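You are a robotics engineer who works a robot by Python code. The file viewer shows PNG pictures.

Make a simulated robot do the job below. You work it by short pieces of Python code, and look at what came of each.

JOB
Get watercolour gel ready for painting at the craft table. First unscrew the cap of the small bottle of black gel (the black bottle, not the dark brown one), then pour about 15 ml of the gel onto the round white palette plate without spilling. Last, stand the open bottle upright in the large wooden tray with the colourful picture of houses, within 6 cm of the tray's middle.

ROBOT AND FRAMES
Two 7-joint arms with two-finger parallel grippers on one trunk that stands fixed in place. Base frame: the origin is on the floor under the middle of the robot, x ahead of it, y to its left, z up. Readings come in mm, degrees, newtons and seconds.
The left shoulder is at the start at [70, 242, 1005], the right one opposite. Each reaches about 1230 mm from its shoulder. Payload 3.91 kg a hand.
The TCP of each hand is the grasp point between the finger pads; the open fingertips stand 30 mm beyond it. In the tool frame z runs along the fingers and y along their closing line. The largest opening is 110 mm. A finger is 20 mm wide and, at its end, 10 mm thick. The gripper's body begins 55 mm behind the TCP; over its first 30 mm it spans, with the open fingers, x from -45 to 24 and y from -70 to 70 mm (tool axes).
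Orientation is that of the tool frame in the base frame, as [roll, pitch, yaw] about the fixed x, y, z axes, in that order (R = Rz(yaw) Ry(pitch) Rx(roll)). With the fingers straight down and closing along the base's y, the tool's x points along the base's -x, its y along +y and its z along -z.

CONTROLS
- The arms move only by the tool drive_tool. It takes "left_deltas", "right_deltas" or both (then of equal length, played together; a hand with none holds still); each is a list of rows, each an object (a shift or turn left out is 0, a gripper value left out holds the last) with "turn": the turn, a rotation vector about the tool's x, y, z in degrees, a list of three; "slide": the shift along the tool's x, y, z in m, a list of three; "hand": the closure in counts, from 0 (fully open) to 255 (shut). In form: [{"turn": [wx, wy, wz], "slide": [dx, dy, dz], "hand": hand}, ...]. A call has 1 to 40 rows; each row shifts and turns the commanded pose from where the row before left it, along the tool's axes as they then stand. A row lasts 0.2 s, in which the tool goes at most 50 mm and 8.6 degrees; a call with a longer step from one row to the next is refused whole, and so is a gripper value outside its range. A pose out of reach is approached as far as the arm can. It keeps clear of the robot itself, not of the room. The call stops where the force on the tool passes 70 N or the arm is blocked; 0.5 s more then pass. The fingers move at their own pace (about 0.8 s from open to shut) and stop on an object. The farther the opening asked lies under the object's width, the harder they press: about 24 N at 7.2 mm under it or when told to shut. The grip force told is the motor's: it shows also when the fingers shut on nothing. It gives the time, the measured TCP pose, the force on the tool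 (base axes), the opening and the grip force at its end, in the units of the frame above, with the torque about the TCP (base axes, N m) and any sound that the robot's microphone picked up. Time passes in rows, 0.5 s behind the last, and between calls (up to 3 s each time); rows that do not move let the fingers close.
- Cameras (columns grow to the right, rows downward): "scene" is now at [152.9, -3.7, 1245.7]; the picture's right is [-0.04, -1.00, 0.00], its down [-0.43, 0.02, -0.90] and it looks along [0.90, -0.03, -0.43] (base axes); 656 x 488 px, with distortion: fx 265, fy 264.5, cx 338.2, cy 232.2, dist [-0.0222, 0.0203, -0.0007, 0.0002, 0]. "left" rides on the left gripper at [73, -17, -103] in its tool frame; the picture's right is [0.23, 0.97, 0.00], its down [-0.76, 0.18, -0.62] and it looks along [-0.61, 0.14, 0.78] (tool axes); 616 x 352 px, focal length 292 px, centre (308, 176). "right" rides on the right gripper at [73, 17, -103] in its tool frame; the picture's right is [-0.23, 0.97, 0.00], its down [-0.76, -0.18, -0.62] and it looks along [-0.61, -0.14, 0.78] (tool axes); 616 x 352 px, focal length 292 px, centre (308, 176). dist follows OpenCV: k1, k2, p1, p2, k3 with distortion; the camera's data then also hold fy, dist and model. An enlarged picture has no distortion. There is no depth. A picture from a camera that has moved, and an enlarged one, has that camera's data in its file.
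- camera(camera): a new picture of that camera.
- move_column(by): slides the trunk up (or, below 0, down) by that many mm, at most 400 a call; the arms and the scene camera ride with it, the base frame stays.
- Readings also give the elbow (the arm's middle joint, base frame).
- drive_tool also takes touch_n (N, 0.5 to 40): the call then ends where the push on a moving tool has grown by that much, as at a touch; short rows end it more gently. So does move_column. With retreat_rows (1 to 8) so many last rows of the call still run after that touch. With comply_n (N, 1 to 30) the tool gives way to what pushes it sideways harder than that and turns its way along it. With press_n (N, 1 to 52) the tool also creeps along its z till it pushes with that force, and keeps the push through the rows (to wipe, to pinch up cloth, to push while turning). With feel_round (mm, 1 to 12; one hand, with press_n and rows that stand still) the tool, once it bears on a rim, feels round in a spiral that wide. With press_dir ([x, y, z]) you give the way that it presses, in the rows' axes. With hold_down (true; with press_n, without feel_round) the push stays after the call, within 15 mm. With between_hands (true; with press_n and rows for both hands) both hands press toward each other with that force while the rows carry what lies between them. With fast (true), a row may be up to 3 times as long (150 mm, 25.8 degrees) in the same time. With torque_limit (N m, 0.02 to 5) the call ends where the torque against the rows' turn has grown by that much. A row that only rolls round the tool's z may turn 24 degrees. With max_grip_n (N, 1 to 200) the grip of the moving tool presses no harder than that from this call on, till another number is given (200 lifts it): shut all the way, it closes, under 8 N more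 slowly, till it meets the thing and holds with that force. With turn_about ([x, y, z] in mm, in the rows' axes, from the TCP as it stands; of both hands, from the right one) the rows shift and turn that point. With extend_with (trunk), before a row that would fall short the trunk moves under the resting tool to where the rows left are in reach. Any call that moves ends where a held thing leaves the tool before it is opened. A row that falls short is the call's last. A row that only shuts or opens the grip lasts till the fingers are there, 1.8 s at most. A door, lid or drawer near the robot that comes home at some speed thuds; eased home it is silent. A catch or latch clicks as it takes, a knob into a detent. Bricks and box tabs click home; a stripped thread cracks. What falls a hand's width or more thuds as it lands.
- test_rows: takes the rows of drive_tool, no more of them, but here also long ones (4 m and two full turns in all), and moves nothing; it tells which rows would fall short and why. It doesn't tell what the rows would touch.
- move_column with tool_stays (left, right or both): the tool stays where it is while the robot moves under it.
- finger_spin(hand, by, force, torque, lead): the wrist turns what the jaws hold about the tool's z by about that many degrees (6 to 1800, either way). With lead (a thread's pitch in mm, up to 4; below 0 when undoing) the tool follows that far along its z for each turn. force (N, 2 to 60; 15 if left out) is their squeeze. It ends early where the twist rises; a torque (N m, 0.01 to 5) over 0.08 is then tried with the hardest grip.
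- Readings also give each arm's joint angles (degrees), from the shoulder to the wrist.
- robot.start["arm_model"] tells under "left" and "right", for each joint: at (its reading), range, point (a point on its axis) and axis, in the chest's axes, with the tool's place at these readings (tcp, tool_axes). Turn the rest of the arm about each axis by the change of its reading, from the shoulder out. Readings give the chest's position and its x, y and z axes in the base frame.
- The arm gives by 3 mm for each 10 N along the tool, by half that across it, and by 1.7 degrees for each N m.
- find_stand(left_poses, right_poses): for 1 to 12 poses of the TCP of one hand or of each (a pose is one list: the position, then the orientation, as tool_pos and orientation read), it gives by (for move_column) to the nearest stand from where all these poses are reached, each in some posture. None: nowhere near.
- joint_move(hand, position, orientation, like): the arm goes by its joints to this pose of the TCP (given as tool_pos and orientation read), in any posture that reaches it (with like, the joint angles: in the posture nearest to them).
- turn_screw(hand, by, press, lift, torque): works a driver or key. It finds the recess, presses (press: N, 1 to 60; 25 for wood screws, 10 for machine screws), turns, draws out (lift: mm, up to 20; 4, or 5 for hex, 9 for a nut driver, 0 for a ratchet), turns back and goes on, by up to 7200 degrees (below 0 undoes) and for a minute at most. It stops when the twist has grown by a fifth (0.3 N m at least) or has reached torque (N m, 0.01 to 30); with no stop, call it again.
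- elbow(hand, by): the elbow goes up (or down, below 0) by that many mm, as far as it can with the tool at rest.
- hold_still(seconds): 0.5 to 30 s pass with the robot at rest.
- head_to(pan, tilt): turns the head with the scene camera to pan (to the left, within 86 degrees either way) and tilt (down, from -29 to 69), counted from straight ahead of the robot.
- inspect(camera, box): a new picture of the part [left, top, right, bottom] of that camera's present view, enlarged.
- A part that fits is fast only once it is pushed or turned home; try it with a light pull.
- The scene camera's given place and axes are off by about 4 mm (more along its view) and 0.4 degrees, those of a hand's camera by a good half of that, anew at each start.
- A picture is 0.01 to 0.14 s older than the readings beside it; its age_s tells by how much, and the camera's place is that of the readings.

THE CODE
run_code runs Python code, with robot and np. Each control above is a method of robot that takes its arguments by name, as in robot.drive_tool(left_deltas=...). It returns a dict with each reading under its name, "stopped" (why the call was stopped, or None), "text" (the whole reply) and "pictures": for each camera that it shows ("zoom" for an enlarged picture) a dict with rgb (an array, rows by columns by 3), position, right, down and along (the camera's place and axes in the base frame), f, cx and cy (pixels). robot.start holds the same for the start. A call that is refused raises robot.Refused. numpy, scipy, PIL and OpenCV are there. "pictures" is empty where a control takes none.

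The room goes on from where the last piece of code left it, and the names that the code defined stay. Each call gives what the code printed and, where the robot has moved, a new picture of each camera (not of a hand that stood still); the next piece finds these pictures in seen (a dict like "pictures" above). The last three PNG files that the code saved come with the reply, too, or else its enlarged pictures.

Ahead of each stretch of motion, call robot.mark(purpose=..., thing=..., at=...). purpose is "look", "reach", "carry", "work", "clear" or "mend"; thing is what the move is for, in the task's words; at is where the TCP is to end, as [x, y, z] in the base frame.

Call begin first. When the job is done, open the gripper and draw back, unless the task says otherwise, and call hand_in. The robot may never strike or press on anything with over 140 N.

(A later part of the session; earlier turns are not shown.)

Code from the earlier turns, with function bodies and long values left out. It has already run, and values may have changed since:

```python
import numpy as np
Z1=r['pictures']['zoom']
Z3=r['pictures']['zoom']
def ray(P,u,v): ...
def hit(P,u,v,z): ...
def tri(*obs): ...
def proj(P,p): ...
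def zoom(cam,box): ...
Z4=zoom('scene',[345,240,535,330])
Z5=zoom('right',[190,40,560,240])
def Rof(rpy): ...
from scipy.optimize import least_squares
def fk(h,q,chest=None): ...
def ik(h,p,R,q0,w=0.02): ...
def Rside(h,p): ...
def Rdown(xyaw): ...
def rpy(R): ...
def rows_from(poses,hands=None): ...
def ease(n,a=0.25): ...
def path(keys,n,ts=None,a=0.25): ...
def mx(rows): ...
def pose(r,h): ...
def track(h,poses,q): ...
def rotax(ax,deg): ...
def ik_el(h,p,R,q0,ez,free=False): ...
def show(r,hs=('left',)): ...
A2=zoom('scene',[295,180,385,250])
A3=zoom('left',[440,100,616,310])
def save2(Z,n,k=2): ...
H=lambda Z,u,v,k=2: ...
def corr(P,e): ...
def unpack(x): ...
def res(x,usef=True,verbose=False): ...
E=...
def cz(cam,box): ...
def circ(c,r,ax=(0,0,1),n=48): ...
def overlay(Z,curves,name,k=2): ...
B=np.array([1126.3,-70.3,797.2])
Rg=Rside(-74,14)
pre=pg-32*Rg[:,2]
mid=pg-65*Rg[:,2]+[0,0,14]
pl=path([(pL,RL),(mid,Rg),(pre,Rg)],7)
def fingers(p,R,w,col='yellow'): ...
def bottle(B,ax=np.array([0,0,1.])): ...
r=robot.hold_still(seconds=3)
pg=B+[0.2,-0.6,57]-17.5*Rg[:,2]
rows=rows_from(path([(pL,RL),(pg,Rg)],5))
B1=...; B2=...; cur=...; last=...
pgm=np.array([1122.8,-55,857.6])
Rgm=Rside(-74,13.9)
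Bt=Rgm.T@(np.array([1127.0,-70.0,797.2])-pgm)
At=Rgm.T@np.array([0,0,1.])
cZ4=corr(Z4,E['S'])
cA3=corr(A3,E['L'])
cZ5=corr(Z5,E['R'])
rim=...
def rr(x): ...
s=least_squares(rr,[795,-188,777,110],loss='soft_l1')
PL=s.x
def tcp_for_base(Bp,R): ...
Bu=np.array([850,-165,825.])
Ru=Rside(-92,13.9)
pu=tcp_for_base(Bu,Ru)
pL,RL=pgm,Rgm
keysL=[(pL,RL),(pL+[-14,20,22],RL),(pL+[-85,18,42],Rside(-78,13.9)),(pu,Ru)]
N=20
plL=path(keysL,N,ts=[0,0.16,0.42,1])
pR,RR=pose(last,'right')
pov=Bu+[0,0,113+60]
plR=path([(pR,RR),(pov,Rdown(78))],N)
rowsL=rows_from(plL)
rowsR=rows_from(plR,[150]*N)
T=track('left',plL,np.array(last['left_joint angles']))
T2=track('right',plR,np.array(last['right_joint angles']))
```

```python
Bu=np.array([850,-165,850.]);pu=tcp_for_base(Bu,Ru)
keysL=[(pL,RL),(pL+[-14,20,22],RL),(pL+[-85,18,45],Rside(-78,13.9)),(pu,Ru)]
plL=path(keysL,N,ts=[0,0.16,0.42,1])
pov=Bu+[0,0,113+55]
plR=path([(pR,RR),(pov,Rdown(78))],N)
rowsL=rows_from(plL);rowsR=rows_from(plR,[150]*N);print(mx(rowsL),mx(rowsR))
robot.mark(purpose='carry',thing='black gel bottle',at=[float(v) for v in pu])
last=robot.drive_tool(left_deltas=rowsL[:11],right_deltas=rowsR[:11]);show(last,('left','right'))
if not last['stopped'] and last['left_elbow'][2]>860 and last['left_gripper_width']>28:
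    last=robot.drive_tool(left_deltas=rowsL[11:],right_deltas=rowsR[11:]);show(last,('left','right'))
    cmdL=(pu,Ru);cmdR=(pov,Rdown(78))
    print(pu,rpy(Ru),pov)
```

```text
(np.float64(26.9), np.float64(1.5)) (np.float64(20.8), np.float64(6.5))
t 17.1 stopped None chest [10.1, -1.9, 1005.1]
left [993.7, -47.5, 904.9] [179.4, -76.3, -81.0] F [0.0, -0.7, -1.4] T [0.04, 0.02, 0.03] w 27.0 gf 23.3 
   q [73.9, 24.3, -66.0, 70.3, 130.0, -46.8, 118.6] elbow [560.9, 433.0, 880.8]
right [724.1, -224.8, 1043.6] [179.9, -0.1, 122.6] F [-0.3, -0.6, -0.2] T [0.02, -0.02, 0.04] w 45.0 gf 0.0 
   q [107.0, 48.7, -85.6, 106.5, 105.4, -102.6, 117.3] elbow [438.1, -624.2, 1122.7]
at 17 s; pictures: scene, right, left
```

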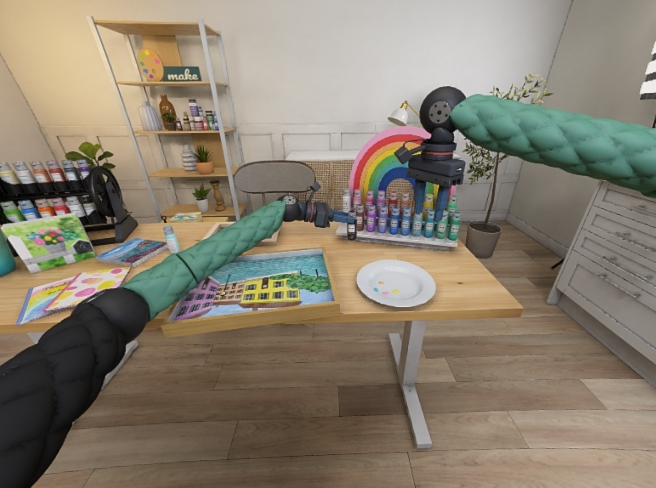

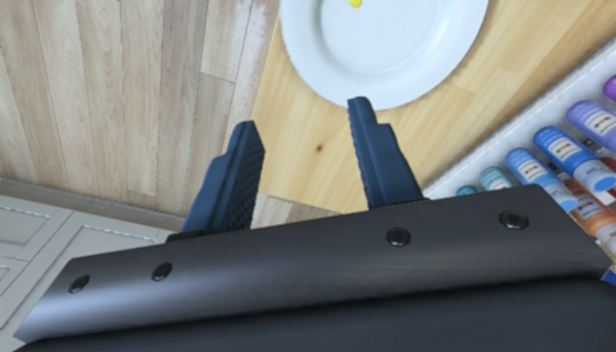

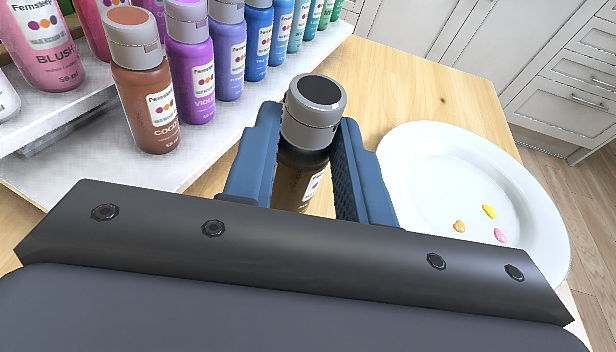

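```python
r=robot.hold_still(seconds=1);show(r);print(r['left_mean force'])
B1=cz('left',[200,50,440,230]);B2=cz('scene',[305,190,385,250])
pL,RL=pose(r,'left')
cur=bottle(pL+RL@Bt,RL@At)+fingers(pL,RL,r['left_gripper_width'])
overlay(B1,cur,'a1.png');overlay(B2,cur,'a2.png')
save2(B2,'a3.png')
```

```text
t 18.1 stopped None chest [10.1, -2.0, 1005.1]
left [993.8, -47.4, 905.1] [179.4, -76.3, -81.0] F [-0.9, 0.8, 0.1] T [0.02, 0.03, 0.02] w 27.0 gf 23.9 
   q [74.0, 24.4, -66.0, 70.3, 130.0, -46.8, 118.6] elbow [562.3, 437.8, 881.1]
[0.21, 0.22, -0.58]
at 18 s; pictures: scene, a1.png, a2.png, a3.png
```

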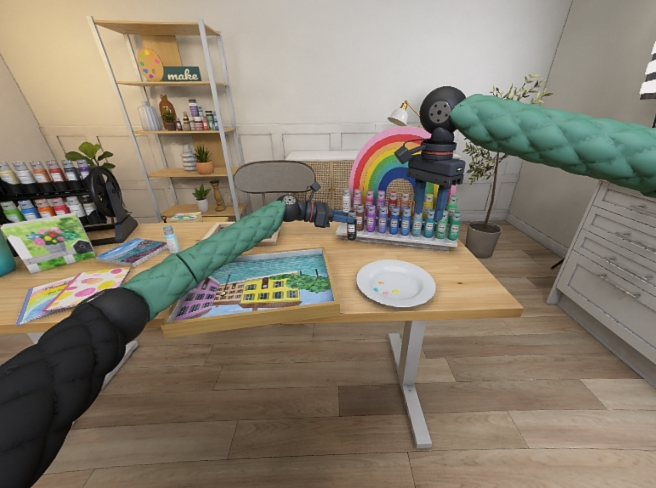

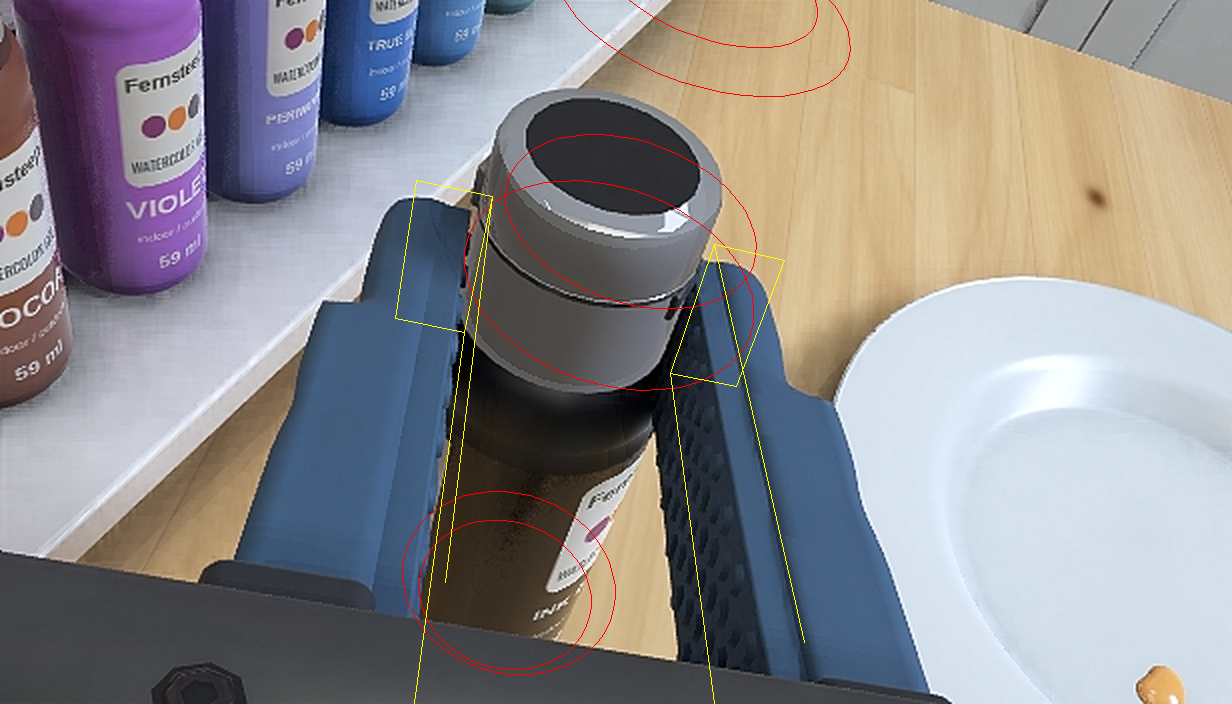

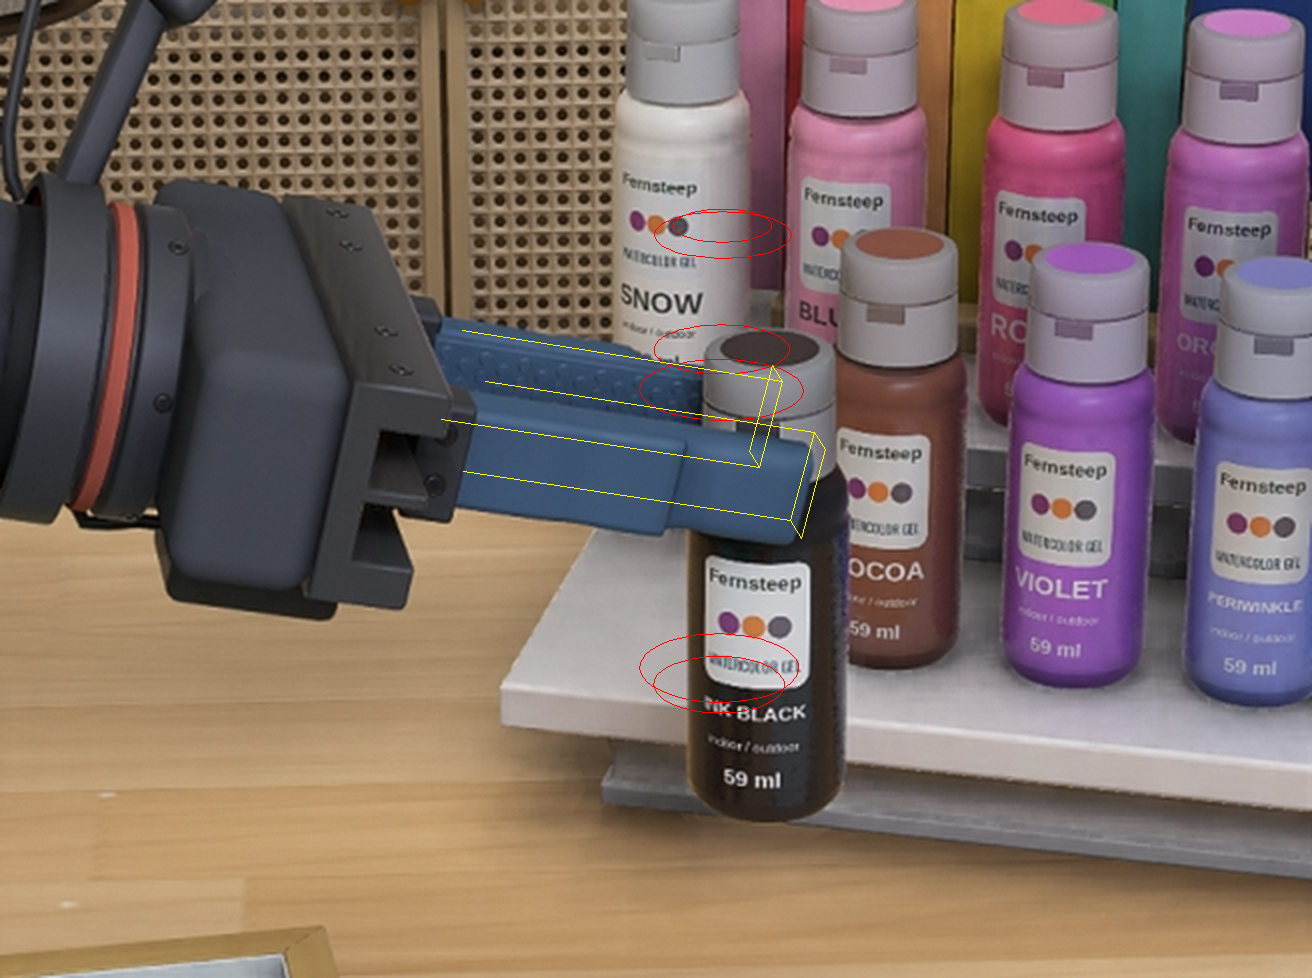

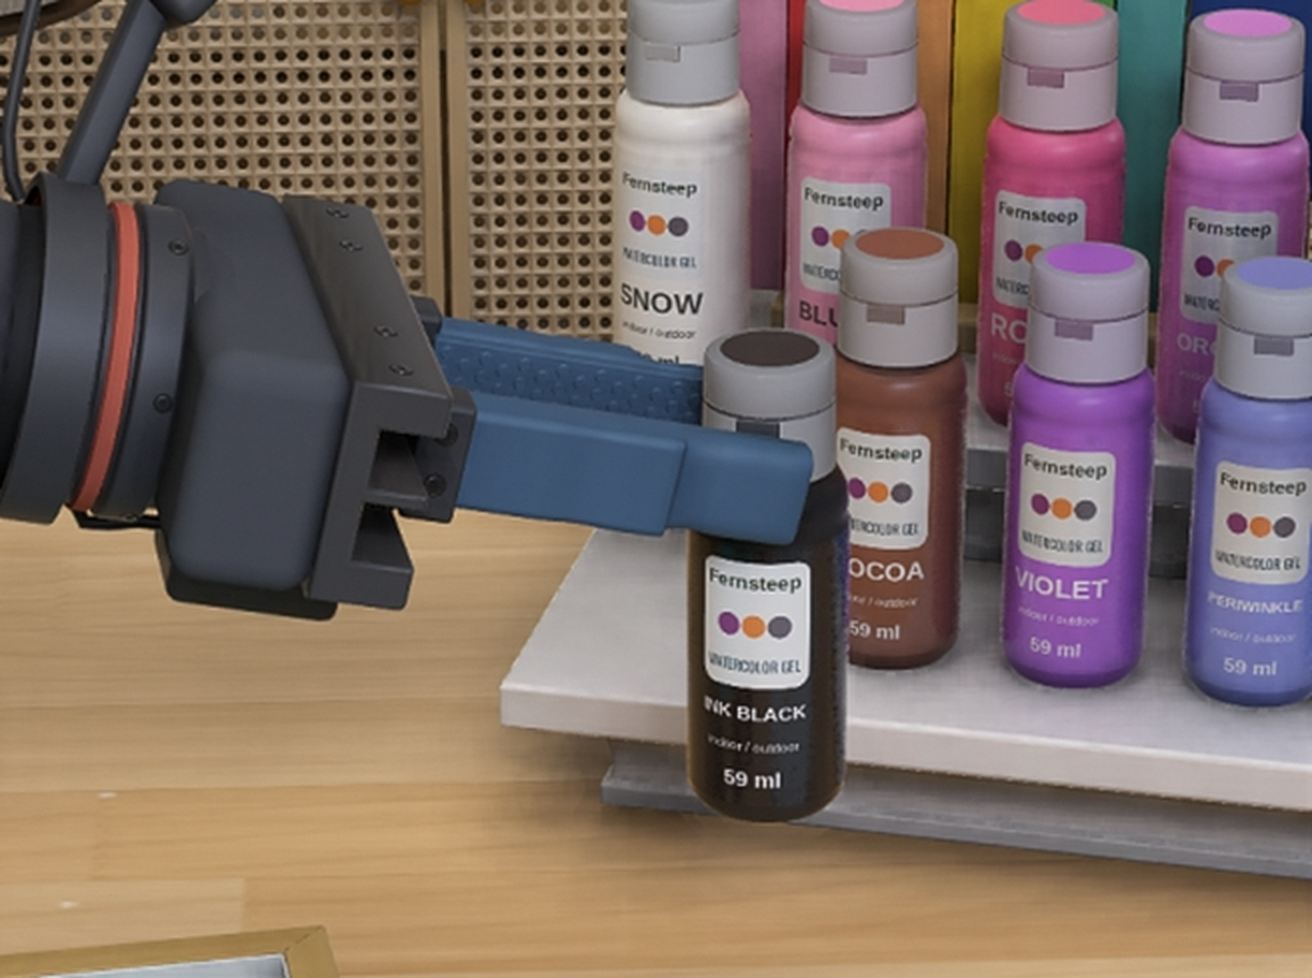

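```python
capn=tri(H(B1,612,153),H(B2,769,347));print(capn)
top=capn[0]
# base from the scene ray at the same range, and left-camera silhouette
overlay(B1,bottle(top-[0,0,104.7]),'a1.png');overlay(B2,bottle(top-[0,0,104.7]),'a2.png')
print('in tool',RL.T@(top-pL))
C1=cz('scene',[150,225,370,345]);save2(C1,'a3.png')
```

```text
(array([1000. ,  -73.2,  920.9]), [0.5, 0.5])
in tool [21.61537863 -2.31747951 21.93455483]
at 18 s; pictures: a1.png, a2.png, a3.png
```

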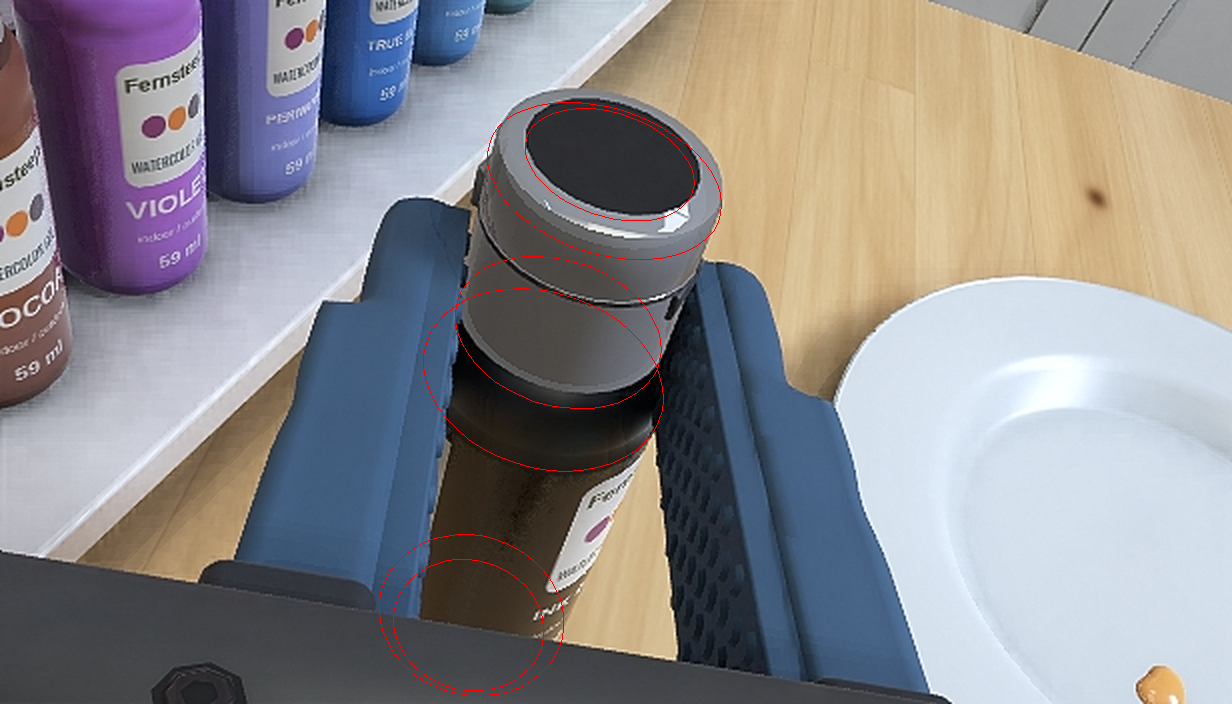

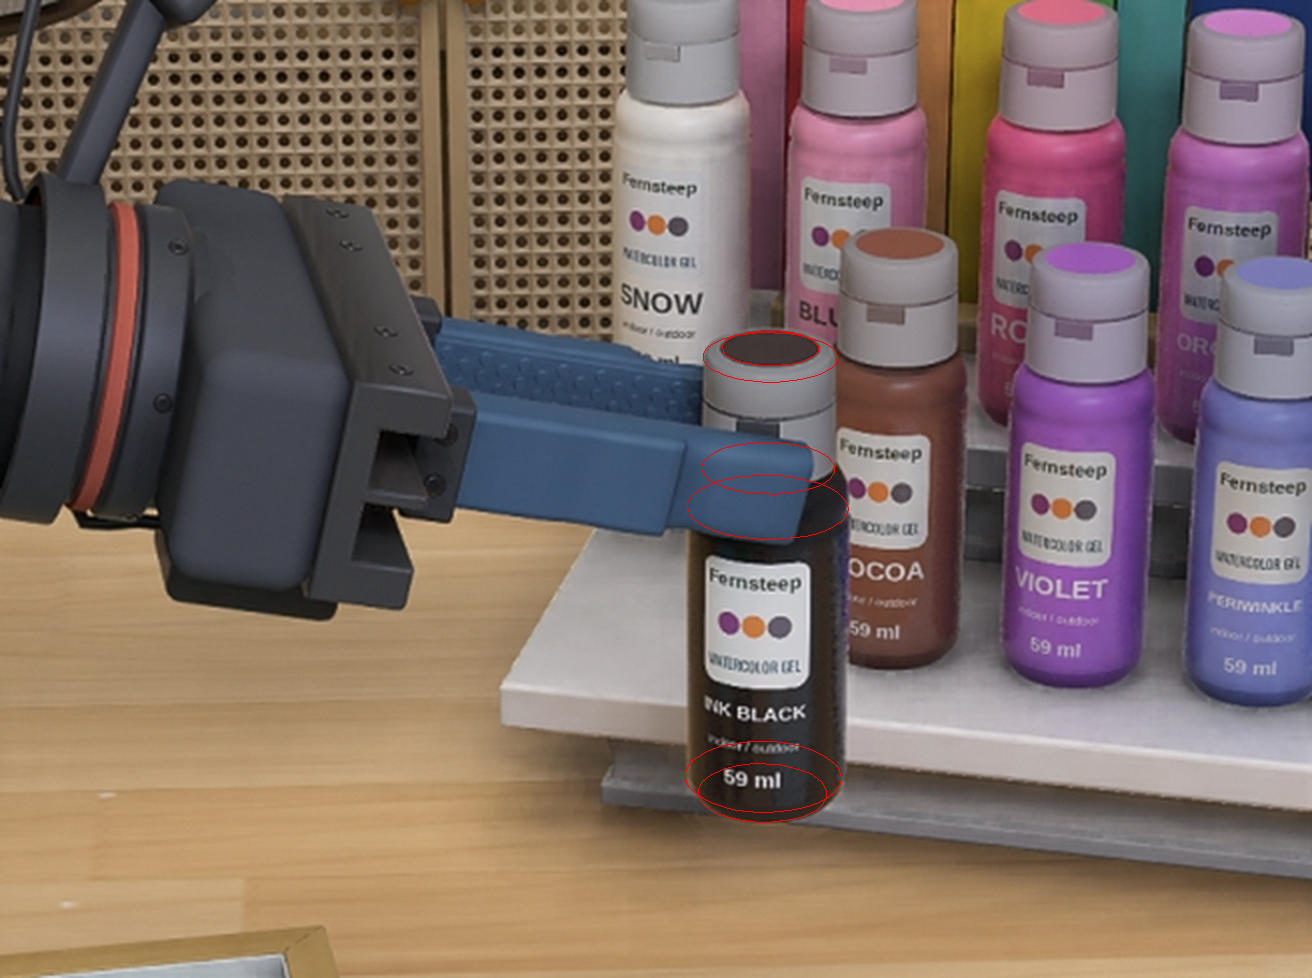

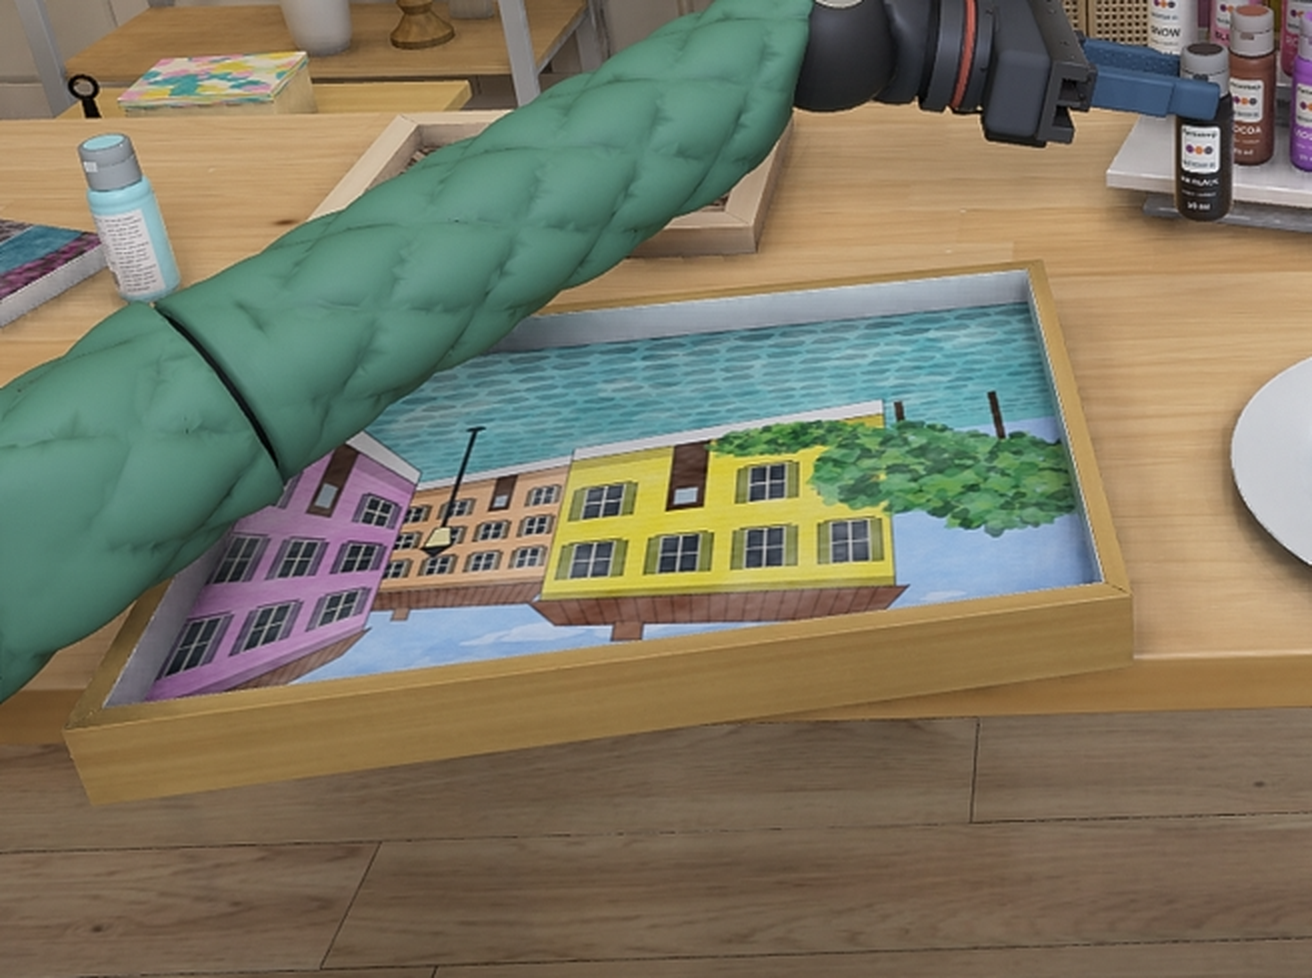

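```python
ZT=757.
b=hit(*H(C1,1133,658),ZT);o,d=ray(*H(C1,1130,590));tt=np.linalg.norm((b-o)[:2])/np.linalg.norm(d[:2]);print(b,o+d*tt)
b=hit(*H(C1,92,805),ZT);o,d=ray(*H(C1,64,730));tt=np.linalg.norm((b-o)[:2])/np.linalg.norm(d[:2]);print(b,o+d*tt)
cZ3=corr(Z3,E['S'])
for zr in (795,798):
    TC=[hit(*H(C1,64,730),zr),hit(*H(C1,1130,590),zr),hit(*H(C1,1043,261),zr),hit(cZ3,267,215,zr)]
    print(np.round(TC,1),np.mean(TC,0),[np.linalg.norm(TC[i]-TC[i-1]).round(1) for i in range(4)])
a=hit(*H(C1,1028,269),797);o,d=ray(*H(C1,1026,303));tt=np.linalg.norm((a-o)[:2])/np.linalg.norm(d[:2]);print('floor',a,o+d*tt)
print('rack front',hit(*H(corr(A2,E['S']),678,825),ZT),hit(corr(Z1,E['S']),541,379,ZT))
Bn=np.array([990,-135,ZT])
for hh,pp in [(-85,22),(-90,22),(-90,18)]:
    R=Rside(hh,pp);p=Bn+[0,0,42]-3*R[:,2]
    for ez in (850,950):
        q,e=ik_el('left',p,R,np.array(last['left_joint angles']),ez);print(hh,pp,q.round(),round(e,1),fk('left',q)[2][3].round(),fk('left',q)[2][5].round())
```

```text
[690.40059323 -19.06373688 757.        ] [690.44023638 -17.93082731 794.92342252]
[626.31820345 393.20640694 757.        ] [626.74049523 392.71075038 796.12273861]
[[627.9 393.7 795. ]
 [690.4 -17.9 795. ]
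 [981.2  22.6 795. ]
 [923.8 434.1 795. ]] [805.81346814 208.13051228 795.        ] [np.float64(298.7), np.float64(416.3), np.float64(293.7), np.float64(415.5)]
[[624.8 391.1 798. ]
 [686.9 -17.8 798. ]
 [975.8  22.5 798. ]
 [918.8 431.3 798. ]] [801.5549368  206.75033258 798.        ] [np.float64(296.7), np.float64(413.6), np.float64(291.7), np.float64(412.7)]
floor [968.35177751  31.17718042 797.        ] [968.27408222  33.11139305 774.09171542]
rack front [1111.16828129  -43.17286983  757.        ] [1001.26065665 -436.26783254  757.        ]
-85 22 [ 72.  15. -70.  61. 124. -50. 116.] 0.0 [579. 349. 850.] [974.  43. 871.]
-85 22 [ 84.  17. -96.  61. 156. -41. 102.] 0.0 [596. 361. 950.] [974.  43. 871.]
-90 22 [ 72.  13. -68.  57. 125. -56. 111.] 0.0 [582. 333. 850.] [990.  44. 871.]
-90 22 [ 84.  15. -96.  57. 158. -48.  98.] 0.0 [599. 347. 950.] [990.  44. 871.]
-90 18 [ 72.  14. -70.  56. 132. -54. 107.] 0.0 [581. 337. 850.] [990.  49. 859.]
-90 18 [ 84.  15. -96.  56. 164. -47.  93.] 0.0 [598. 348. 944.] [990.  49. 859.]
at 18 s; pictures: none, as the robot has not moved
```

```python
Bn=np.array([987,-190,ZT])
pL,RL=np.array([993.8,-47.4,905.0]),Rof([179.4,-76.3,-81.0])
Bt2=RL.T@(top-[0,0,104.5]-pL)
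Rn=rotax([0,0,1],-4)@RL
pn=Bn-Rn@Bt2
robot.mark(purpose='mend',thing='black gel bottle',at=[float(v) for v in pn])
last=robot.elbow(hand='left',by=60);show(last)
if last['left_gripper_width']>26.5:
    pl=path([(pL,RL),(pL+[-2,-45,-30],rotax([0,0,1],-1.5)@RL),(pn+[0,0,10],Rn)],12)
    rows=rows_from(pl);print(mx(rows),pn)
    last=robot.drive_tool(left_deltas=rows);show(last)
    if not last['stopped'] and last['left_elbow'][2]>890:
        d=Rn.T@np.array([0,0,-0.002])
        last=robot.drive_tool(left_deltas=[{'slide':[float(v) for v in d]}]*8,touch_n=2.5);show(last)
B1=cz('left',[200,50,440,230]);B2=cz('scene',[335,205,425,272])
save2(B1,'a1.png');save2(B2,'a2.png')
```

```text
t 19.1 stopped None chest [10.0, -1.9, 1005.0]
left [993.7, -47.3, 905.0] [179.4, -76.3, -81.0] F [0.4, 0.3, -0.5] T [0.02, -0.03, 0.01] w 27.0 gf 24.1 
   q [81.9, 26.5, -80.7, 70.3, 147.2, -41.5, 109.9] elbow [567.3, 452.5, 941.5]
(np.float64(13.7), np.float64(0.5)) [ 982.61481991 -163.83035737  845.6       ]
t 21.8 stopped None chest [10.7, -2.4, 1005.4]
left [983.9, -163.4, 857.2] [179.8, -76.1, -85.4] F [-0.2, -0.1, -0.8] T [0.02, -0.03, 0.01] w 27.0 gf 23.9 
   q [76.3, 15.9, -75.1, 64.2, 138.3, -42.9, 110.9] elbow [587.3, 355.0, 890.9]
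t 23.9 stopped stopped in row 8 (left hand): the force on the tool changed by as much as was asked; the commanded pose now lies on the row's line, as far along as the tool got chest [10.6, -2.4, 1005.4]
left [984.6, -162.7, 845.1] [179.7, -76.2, -85.4] F [-0.4, -1.0, 1.5] T [-0.01, -0.04, 0.02] w 27.0 gf 24.0 
   q [75.4, 15.8, -74.7, 63.9, 138.0, -43.0, 110.2] elbow [583.0, 357.8, 881.6]
at 24 s; pictures: scene, left, a1.png, a2.png
```

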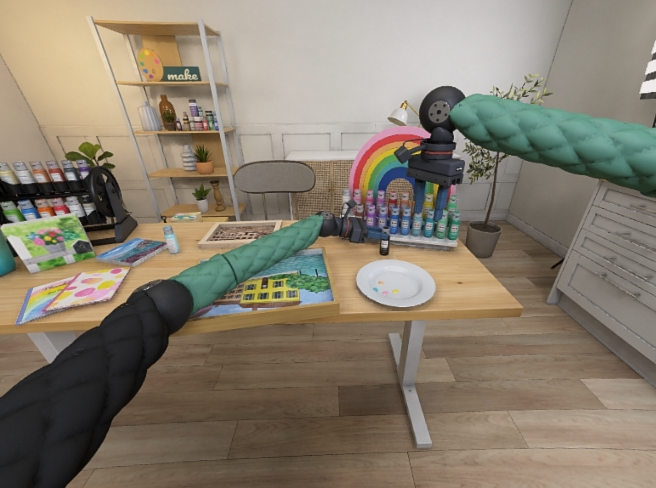

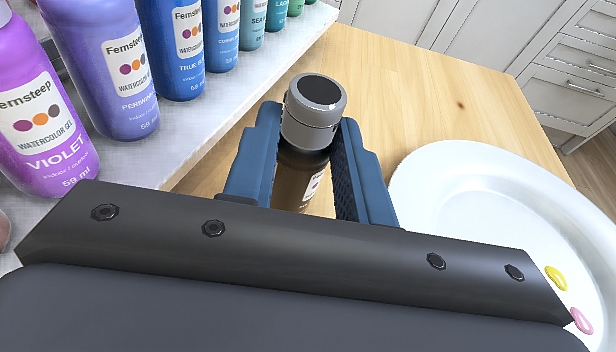

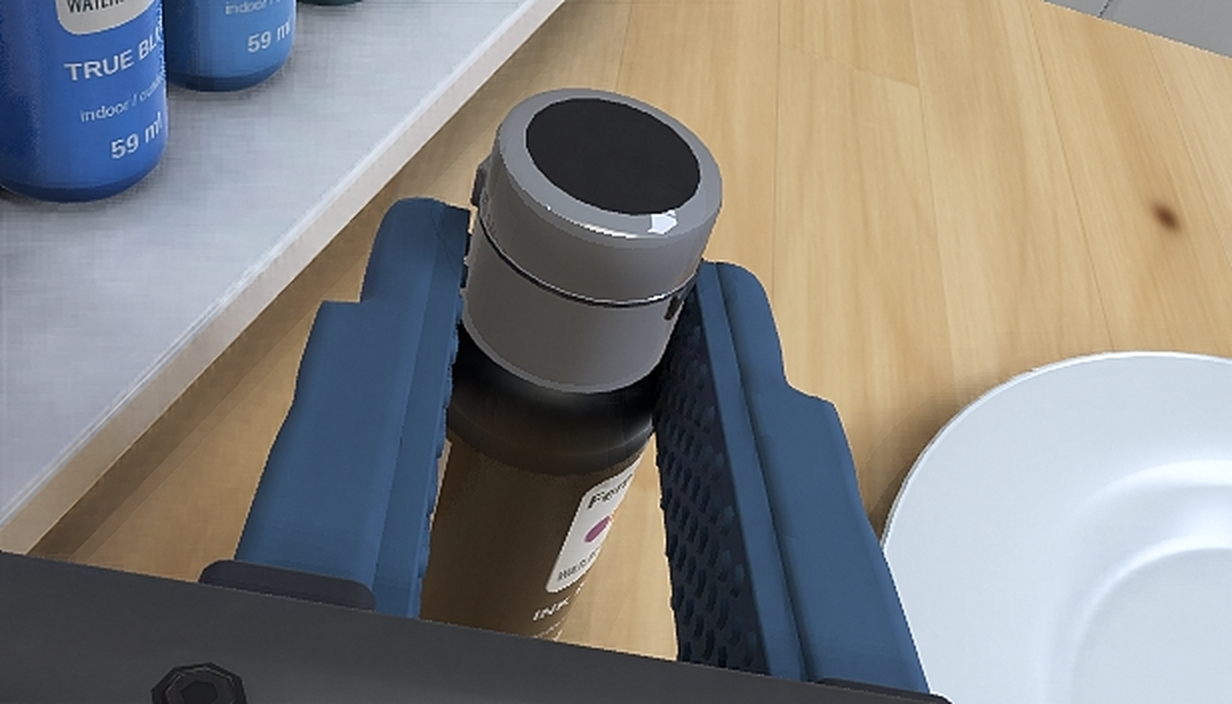

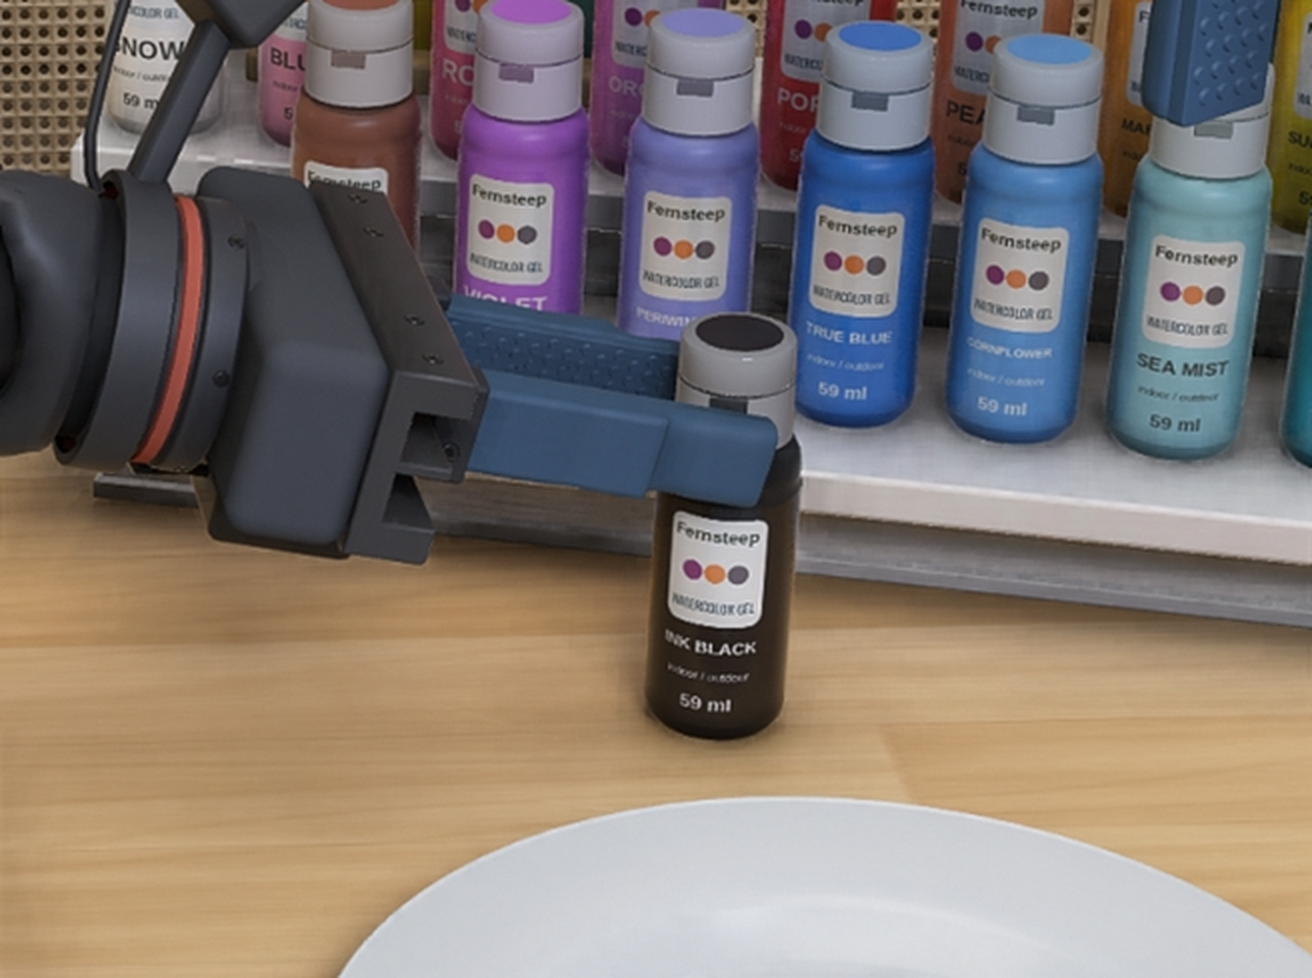

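```python
pL,RL=pose(last,'left');pR,RR=pose(last,'right')
print(tri(H(B1,613,155),H(B2,738,330)))
Bn=pL+RL@np.array([21.6,0,21.9]);Bn[2]=ZT;print(Bn)
Rg2=Rside(-85.5,20);pg2=Bn+[0,0,39]-7*Rg2[:,2]
pov=Bn+[0,0,113+50]
N=15
plL=[(pL,RL)]*3+path([(pL,RL),(pg2,Rg2)],N-3)
plR=path([(pR,RR),(pov,Rdown(80))],N)
rowsL=rows_from(plL,[140]*N);rowsR=rows_from(plR);print(mx(rowsL),mx(rowsR),pg2)
t=robot.test_rows(left_deltas=rowsL+[{}]*16,right_deltas=rowsR+[{'slide':[0,0,0.05]}]+[{'turn':[0,0,-21.5]}]*15)['text'];print(t)
if t.startswith('every'):
    robot.mark(purpose='mend',thing='black gel bottle',at=[float(v) for v in pg2])
    last=robot.drive_tool(left_deltas=rowsL,right_deltas=rowsR);show(last,('left','right'))
    B1=cz('left',[180,0,460,220]);B2=cz('scene',[335,190,435,272])
    pL,RL=pose(last,'left');pR,RR=pose(last,'right')
    cur=bottle(Bn)+fingers(pL,RL,last['left_gripper_width'])+fingers(pR,RR,last['right_gripper_width'])
    overlay(B1,cur,'a1.png');overlay(B2,cur,'a2.png')
```

```text
(array([ 987.9, -190.6,  861.9]), [0.4, 0.4])
[ 986.60454706 -189.04396648  757.        ]
(np.float64(5.4), np.float64(0.7)) (np.float64(24.6), np.float64(3.6)) [ 986.08845502 -182.48639545  798.394141  ]
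right hand would fall short: row 31 (row 31: joint 7 at its end (1 is at the shoulder); short by 1.0 mm and 13.0 degrees; another posture of the arm reaches the last pose; with extend_with the robot looks for a place from which the rows are in reach)
at 24 s; pictures: scene
```

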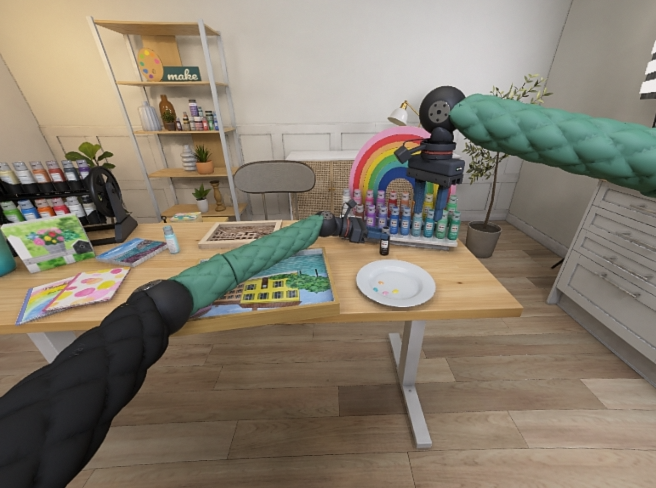

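```python
Bn=np.array([987.2,-189.8,ZT]);pg2=Bn+[0,0,39]-7*Rg2[:,2];pov=Bn+[0,0,163]
pL,RL=pose(last,'left');pR,RR=pose(last,'right')
plL=[(pL,RL)]*3+path([(pL,RL),(pg2,Rg2)],N-3)
YAW0=57
plR=path([(pR,RR),(pov,Rdown(YAW0))],N)
rowsL=rows_from(plL,[140]*N);rowsR=rows_from(plR);print(mx(rowsL),mx(rowsR),pg2)
t=robot.test_rows(left_deltas=rowsL+[{}]*16,right_deltas=rowsR+[{'slide':[0,0,0.05]}]+[{'turn':[0,0,-21.5]}]*15)['text'];print(t)
if t.startswith('every'):
    robot.mark(purpose='mend',thing='black gel bottle',at=[float(v) for v in pg2])
    last=robot.drive_tool(left_deltas=rowsL,right_deltas=rowsR);show(last,('left','right'))
    B1=cz('left',[180,0,460,220]);B2=cz('scene',[335,190,435,272])
    pL,RL=pose(last,'left');pR,RR=pose(last,'right')
    cur=bottle(Bn)+fingers(pL,RL,last['left_gripper_width'])+fingers(pR,RR,last['right_gripper_width'])
    overlay(B1,cur,'a1.png');overlay(B2,cur,'a2.png')
```

```text
(np.float64(5.4), np.float64(0.7)) (np.float64(24.6), np.float64(5.5)) [ 986.68390797 -183.24242897  798.394141  ]
every row is in reach
t 27.6 stopped None chest [12.8, -1.1, 1003.4]
left [985.9, -184.0, 796.0] [-179.6, -70.2, -85.7] F [0.0, 0.4, -0.2] T [0.0, -0.01, -0.02] w 49.9 gf 0.0 
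   q [75.9, 13.4, -78.5, 61.2, 134.0, -42.9, 112.4] elbow [590.1, 330.2, 882.9]
right [985.8, -187.6, 921.1] [-179.9, 0.1, 57.1] F [0.0, 0.3, -0.5] T [0.04, 0.01, -0.03] w 45.0 gf 0.1 
   q [99.5, 28.1, -93.4, 66.2, 96.7, -94.0, 160.9] elbow [557.3, -464.5, 1082.8]
at 28 s; pictures: scene, right, left, a1.png, a2.png
```

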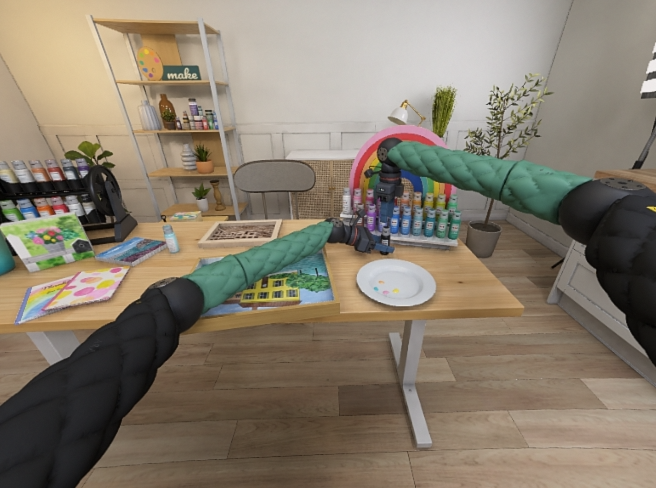

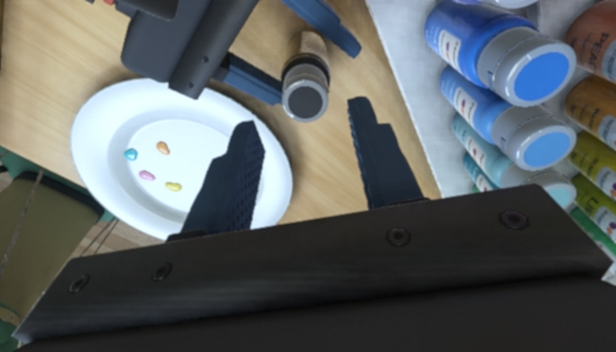

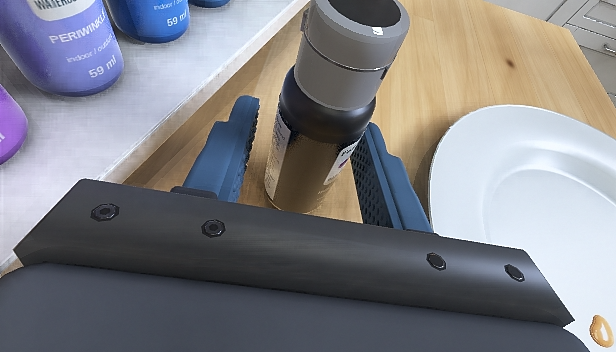

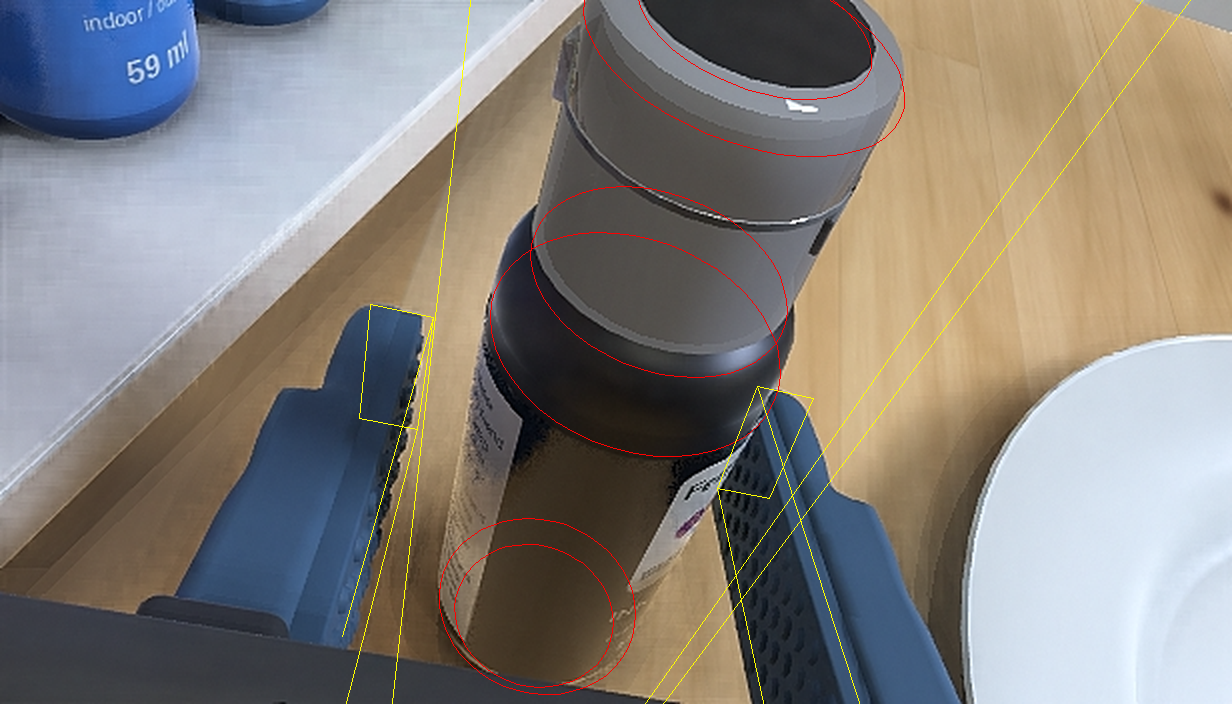

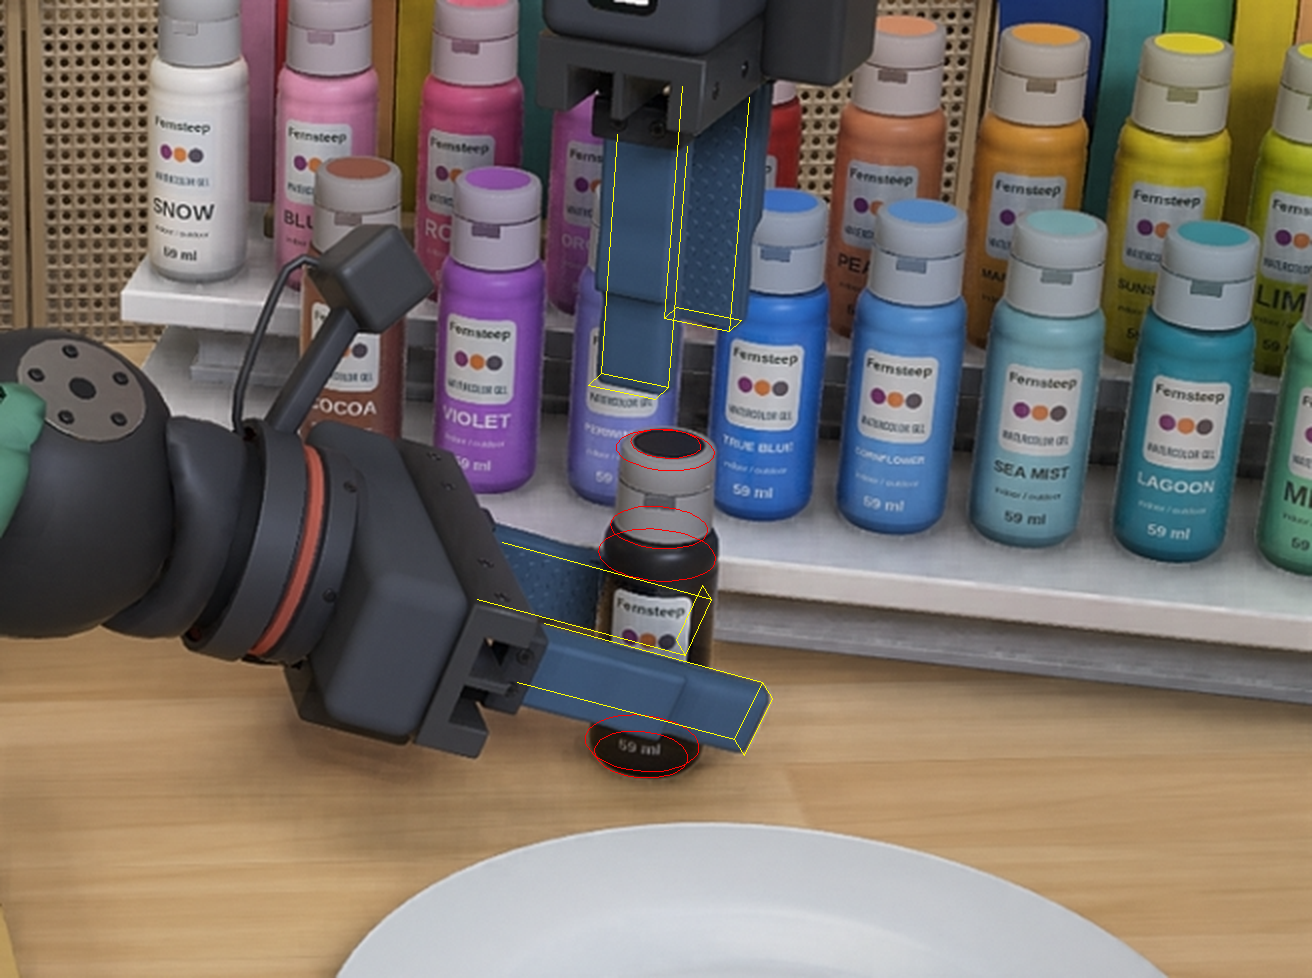

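```python
last=robot.drive_tool(left_deltas=[{'hand':255},{},{},{}]);show(last,('left','right'));print(last.get('left_mean force'))
B1=cz('left',[180,0,460,220]);B2=cz('scene',[350,195,420,265]);B3=cz('right',[220,30,400,170])
pL,RL=pose(last,'left');pR,RR=pose(last,'right')
cur=bottle(Bn+[0,0,0.6])+fingers(pL,RL,last['left_gripper_width'])
overlay(B1,cur,'a1.png');cur+=fingers(pR,RR,last['right_gripper_width']);overlay(B2,cur,'a2.png');overlay(B3,cur,'a3.png')
```

```text
t 29.0 stopped None chest [12.8, -1.0, 1003.4]
left [985.4, -183.6, 795.9] [-180.0, -70.2, -85.5] F [-0.2, -0.6, 0.8] T [-0.01, -0.01, 0.03] w 29.7 gf 23.6 
   q [75.9, 13.4, -78.5, 61.3, 134.0, -43.0, 112.5] elbow [588.2, 331.4, 882.2]
right [985.8, -187.6, 921.0] [-180.0, 0.1, 57.1] F [0.3, -0.2, -0.7] T [-0.01, 0.0, -0.02] w 45.0 gf 0.1 
   q [99.4, 28.1, -93.4, 66.2, 96.7, -93.9, 160.9] elbow [557.3, -464.5, 1082.8]
[-0.25, -0.04, 0.2]
at 29 s; pictures: scene, left, a1.png, a2.png, a3.png
```

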